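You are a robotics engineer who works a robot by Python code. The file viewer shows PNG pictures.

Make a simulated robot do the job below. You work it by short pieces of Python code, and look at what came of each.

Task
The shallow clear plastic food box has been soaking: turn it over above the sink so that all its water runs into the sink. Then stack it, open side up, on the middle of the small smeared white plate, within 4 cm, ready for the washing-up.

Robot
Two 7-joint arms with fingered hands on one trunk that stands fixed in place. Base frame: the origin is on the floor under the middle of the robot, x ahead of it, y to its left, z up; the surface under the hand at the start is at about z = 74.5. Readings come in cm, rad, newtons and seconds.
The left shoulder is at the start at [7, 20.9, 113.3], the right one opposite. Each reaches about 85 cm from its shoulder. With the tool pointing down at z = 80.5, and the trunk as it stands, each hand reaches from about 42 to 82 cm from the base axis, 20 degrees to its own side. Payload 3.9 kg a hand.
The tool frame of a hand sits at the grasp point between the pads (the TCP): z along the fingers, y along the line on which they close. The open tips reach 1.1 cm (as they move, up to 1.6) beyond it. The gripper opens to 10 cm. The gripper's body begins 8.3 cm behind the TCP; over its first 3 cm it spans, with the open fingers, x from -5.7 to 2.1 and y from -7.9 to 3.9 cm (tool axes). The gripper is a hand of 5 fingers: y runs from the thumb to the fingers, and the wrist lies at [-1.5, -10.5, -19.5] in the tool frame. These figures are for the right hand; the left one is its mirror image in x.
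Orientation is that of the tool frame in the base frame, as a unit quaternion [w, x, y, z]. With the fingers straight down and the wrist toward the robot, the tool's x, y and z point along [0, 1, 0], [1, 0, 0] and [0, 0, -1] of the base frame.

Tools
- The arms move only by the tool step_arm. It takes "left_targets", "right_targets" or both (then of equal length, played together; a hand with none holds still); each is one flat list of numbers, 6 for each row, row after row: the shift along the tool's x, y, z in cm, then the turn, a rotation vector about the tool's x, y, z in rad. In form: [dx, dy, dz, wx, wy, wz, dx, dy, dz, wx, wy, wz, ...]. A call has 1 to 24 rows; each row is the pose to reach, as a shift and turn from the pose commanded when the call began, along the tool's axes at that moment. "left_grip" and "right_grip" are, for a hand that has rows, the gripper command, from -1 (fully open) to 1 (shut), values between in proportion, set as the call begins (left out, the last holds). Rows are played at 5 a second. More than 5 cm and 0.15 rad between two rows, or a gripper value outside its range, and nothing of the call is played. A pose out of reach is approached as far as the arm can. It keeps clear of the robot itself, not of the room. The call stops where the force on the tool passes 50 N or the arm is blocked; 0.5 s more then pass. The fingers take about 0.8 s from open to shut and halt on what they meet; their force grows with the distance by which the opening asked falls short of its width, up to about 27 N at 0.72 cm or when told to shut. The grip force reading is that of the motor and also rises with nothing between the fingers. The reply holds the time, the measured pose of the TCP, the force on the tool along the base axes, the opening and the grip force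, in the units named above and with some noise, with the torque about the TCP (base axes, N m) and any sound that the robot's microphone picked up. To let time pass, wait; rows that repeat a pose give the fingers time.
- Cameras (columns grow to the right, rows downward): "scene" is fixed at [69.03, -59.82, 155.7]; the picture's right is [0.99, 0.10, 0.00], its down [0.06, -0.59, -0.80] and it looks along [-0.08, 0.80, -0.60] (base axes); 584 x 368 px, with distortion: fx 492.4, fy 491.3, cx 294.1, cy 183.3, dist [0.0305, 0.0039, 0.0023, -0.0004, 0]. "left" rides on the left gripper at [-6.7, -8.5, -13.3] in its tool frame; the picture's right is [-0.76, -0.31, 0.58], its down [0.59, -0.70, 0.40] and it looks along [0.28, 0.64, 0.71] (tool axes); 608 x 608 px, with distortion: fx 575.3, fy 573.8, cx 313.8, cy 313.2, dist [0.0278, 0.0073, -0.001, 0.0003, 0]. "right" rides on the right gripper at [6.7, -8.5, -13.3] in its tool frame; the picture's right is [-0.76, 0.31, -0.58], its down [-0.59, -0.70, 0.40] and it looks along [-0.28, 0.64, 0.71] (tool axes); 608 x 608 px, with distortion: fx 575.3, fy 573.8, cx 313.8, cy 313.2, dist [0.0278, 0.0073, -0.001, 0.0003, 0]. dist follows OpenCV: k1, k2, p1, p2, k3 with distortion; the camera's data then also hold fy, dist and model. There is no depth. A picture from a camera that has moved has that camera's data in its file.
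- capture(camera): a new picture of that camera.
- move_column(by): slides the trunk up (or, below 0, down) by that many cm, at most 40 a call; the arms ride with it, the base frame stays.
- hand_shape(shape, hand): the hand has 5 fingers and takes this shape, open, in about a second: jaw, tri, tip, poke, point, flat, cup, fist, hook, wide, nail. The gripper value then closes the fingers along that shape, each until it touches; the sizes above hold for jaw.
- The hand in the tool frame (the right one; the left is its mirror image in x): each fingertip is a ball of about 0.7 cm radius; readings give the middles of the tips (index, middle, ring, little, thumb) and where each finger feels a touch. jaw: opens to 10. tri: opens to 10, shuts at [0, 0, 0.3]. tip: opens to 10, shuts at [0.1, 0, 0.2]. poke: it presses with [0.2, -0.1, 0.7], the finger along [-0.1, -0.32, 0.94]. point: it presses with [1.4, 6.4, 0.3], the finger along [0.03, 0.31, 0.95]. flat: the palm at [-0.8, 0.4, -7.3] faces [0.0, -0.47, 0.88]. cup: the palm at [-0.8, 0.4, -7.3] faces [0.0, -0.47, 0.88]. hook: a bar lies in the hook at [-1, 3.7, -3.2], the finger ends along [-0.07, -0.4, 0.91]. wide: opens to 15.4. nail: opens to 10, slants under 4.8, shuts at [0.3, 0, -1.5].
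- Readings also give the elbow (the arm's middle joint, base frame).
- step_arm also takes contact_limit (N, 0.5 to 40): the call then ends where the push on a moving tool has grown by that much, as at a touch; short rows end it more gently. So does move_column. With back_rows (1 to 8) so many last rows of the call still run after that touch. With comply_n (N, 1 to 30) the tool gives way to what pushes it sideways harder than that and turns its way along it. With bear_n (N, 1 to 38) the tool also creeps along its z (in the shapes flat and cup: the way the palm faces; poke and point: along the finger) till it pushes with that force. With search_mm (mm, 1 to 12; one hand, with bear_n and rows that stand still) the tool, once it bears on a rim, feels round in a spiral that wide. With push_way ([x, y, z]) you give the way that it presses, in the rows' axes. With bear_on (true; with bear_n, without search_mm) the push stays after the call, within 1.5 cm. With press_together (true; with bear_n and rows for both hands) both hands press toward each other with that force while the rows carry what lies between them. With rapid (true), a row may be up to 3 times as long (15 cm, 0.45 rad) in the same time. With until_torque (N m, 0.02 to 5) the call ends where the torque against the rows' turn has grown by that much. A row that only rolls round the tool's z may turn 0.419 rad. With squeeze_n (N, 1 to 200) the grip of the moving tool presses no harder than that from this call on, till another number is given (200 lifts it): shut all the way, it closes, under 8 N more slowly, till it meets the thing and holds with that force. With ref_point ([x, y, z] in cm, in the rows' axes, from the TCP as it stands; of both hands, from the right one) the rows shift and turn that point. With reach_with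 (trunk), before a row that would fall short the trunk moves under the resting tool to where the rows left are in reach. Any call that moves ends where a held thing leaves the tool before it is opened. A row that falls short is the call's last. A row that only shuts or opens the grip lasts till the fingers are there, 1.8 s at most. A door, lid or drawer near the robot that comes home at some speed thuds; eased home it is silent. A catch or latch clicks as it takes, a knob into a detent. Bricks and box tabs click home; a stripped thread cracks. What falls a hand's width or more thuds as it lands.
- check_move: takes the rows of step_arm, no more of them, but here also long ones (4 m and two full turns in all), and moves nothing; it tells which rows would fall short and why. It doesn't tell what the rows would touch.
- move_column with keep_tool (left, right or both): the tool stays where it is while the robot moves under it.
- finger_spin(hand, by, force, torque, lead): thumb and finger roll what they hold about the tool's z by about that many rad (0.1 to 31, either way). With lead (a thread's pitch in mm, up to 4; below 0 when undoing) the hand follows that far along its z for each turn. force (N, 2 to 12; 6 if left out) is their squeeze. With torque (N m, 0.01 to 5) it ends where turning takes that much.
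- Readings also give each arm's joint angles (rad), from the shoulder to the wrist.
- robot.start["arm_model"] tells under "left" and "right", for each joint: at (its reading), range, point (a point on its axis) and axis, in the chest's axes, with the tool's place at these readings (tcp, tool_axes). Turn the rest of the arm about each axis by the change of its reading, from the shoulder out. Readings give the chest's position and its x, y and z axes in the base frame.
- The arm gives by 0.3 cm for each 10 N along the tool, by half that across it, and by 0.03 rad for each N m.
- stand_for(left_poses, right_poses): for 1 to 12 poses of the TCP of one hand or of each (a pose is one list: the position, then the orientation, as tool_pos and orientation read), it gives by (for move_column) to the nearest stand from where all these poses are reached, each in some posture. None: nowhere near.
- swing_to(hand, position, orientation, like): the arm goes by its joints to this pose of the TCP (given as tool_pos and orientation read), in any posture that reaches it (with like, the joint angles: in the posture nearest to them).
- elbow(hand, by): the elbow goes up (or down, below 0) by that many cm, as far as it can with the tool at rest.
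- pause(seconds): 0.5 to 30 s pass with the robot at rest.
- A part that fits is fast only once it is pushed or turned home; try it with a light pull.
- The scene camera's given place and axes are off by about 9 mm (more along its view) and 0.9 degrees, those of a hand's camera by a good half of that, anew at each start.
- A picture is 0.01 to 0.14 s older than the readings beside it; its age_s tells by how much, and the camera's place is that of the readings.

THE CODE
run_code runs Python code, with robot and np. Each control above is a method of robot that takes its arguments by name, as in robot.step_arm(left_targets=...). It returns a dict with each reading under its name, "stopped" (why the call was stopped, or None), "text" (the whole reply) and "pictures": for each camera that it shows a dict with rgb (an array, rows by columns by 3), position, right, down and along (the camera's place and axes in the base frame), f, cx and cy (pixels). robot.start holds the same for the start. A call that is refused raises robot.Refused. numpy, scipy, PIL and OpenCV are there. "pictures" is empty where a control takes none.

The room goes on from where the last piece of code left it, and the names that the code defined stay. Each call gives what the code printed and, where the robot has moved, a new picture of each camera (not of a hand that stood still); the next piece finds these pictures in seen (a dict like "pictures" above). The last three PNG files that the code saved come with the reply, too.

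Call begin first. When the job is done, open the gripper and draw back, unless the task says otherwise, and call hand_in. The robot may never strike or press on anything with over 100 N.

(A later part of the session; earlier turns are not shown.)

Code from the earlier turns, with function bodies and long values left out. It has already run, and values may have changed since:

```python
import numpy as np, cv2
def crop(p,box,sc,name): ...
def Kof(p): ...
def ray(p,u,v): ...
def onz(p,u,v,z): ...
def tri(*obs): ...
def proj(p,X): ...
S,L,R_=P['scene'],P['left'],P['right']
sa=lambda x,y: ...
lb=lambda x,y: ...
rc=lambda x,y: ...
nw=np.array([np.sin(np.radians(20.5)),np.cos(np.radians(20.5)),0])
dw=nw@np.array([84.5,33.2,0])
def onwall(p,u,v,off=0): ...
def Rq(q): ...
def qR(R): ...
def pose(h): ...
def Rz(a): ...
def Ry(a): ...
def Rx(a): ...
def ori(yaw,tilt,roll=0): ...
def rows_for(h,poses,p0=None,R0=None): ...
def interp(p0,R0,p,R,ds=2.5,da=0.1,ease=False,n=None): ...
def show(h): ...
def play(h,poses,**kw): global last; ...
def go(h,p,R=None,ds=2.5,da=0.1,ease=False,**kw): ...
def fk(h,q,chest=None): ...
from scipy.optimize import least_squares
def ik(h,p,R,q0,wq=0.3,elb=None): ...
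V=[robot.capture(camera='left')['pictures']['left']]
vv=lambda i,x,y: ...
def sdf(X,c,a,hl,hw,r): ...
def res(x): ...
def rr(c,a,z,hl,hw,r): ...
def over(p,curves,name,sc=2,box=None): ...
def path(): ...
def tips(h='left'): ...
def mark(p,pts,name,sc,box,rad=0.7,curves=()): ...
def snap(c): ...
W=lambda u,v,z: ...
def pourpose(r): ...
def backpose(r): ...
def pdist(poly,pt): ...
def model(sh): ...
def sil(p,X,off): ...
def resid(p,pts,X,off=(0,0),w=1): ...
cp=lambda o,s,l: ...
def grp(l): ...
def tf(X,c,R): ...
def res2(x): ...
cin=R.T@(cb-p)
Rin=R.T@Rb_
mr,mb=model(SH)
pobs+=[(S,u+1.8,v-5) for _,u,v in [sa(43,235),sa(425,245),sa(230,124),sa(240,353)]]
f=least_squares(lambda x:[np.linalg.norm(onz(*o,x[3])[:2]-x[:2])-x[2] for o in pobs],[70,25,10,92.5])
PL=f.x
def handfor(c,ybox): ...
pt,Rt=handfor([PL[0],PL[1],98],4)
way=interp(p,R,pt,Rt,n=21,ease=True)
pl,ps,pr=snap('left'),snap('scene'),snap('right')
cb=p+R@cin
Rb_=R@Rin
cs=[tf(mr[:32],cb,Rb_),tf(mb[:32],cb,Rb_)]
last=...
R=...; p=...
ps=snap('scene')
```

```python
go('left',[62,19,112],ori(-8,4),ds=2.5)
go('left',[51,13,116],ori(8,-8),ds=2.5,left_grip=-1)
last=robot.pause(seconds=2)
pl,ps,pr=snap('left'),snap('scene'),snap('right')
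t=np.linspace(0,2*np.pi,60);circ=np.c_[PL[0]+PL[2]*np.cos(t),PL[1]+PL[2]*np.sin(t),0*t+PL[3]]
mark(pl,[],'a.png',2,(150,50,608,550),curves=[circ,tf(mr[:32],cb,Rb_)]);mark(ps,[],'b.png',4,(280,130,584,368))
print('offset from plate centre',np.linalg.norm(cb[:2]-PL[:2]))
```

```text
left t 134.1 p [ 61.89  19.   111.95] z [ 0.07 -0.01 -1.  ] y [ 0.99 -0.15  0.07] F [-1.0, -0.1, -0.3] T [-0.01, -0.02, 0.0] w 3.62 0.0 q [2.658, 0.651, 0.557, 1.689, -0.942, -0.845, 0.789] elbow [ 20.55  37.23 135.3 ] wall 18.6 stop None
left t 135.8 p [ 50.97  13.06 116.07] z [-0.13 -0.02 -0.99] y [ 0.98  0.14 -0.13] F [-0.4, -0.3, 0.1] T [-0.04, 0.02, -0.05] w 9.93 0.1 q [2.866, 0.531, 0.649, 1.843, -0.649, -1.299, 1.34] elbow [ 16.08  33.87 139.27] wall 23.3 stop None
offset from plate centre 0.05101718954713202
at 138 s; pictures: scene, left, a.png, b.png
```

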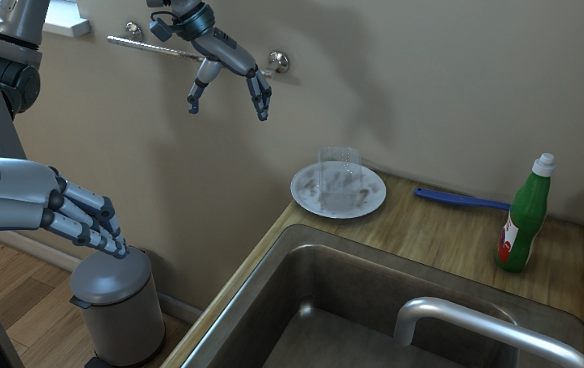

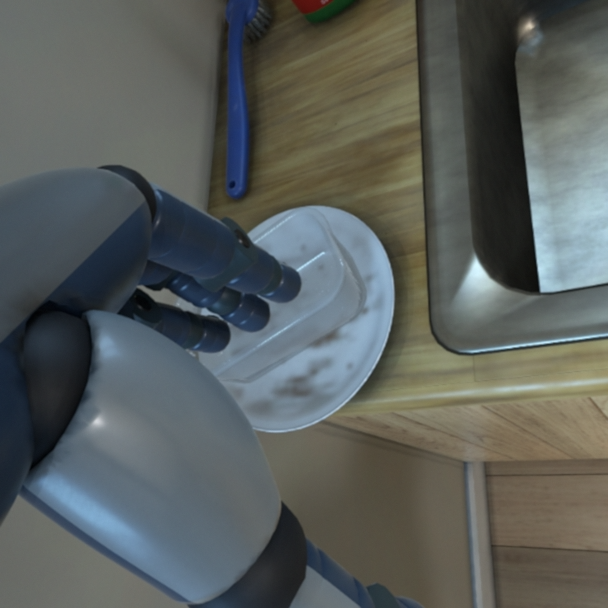

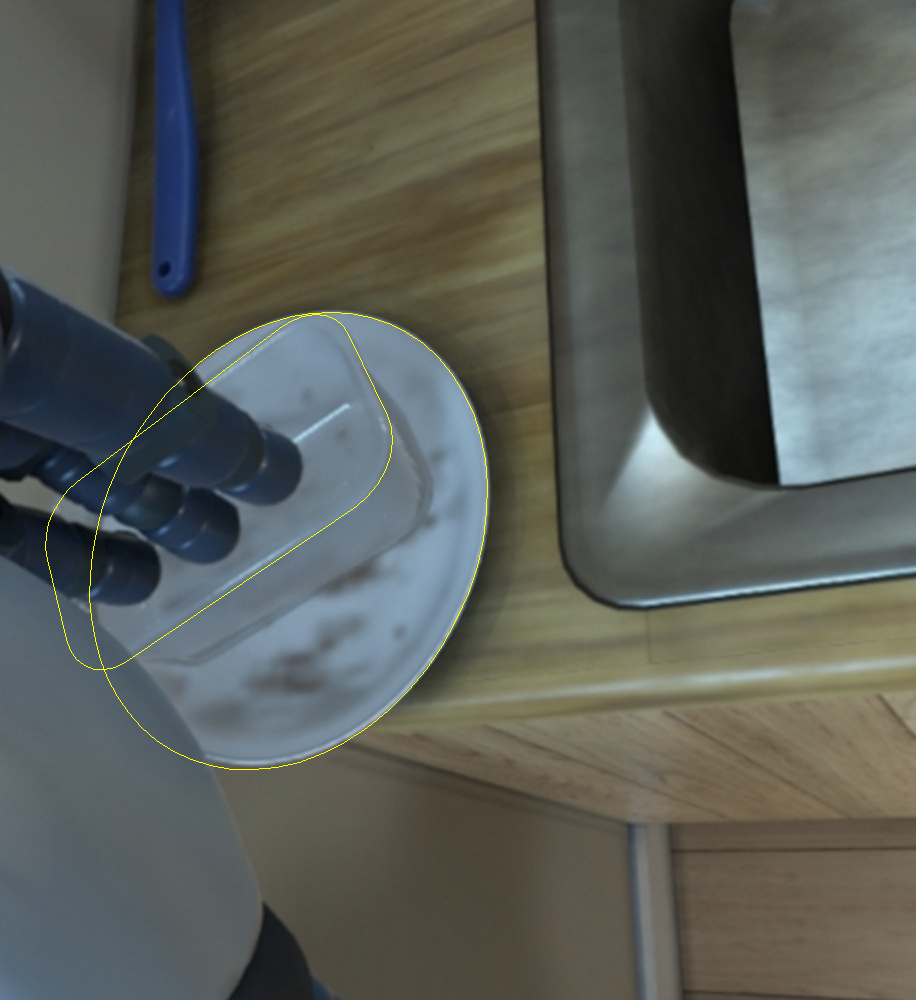

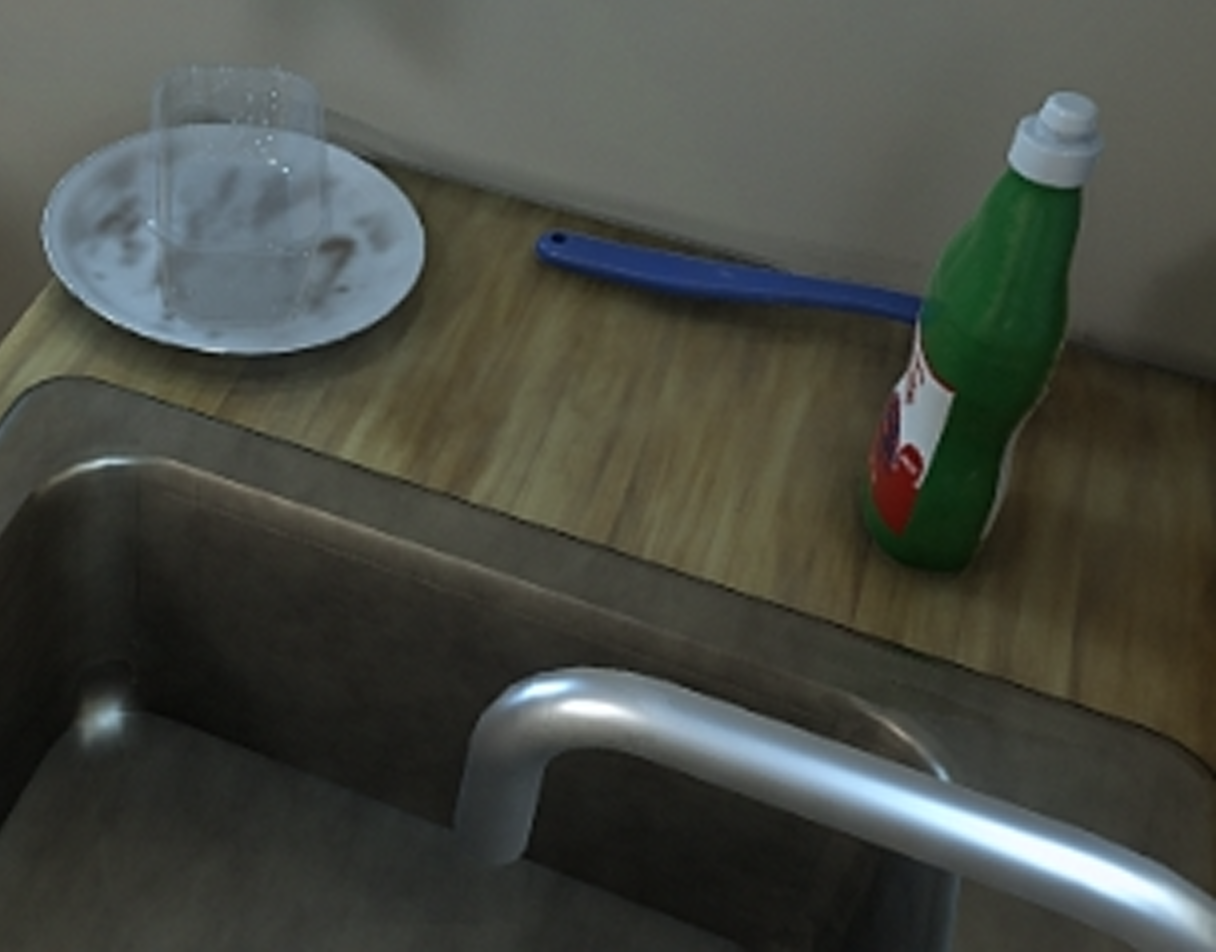

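Request:
hand_in()

```text
Handed in.
```

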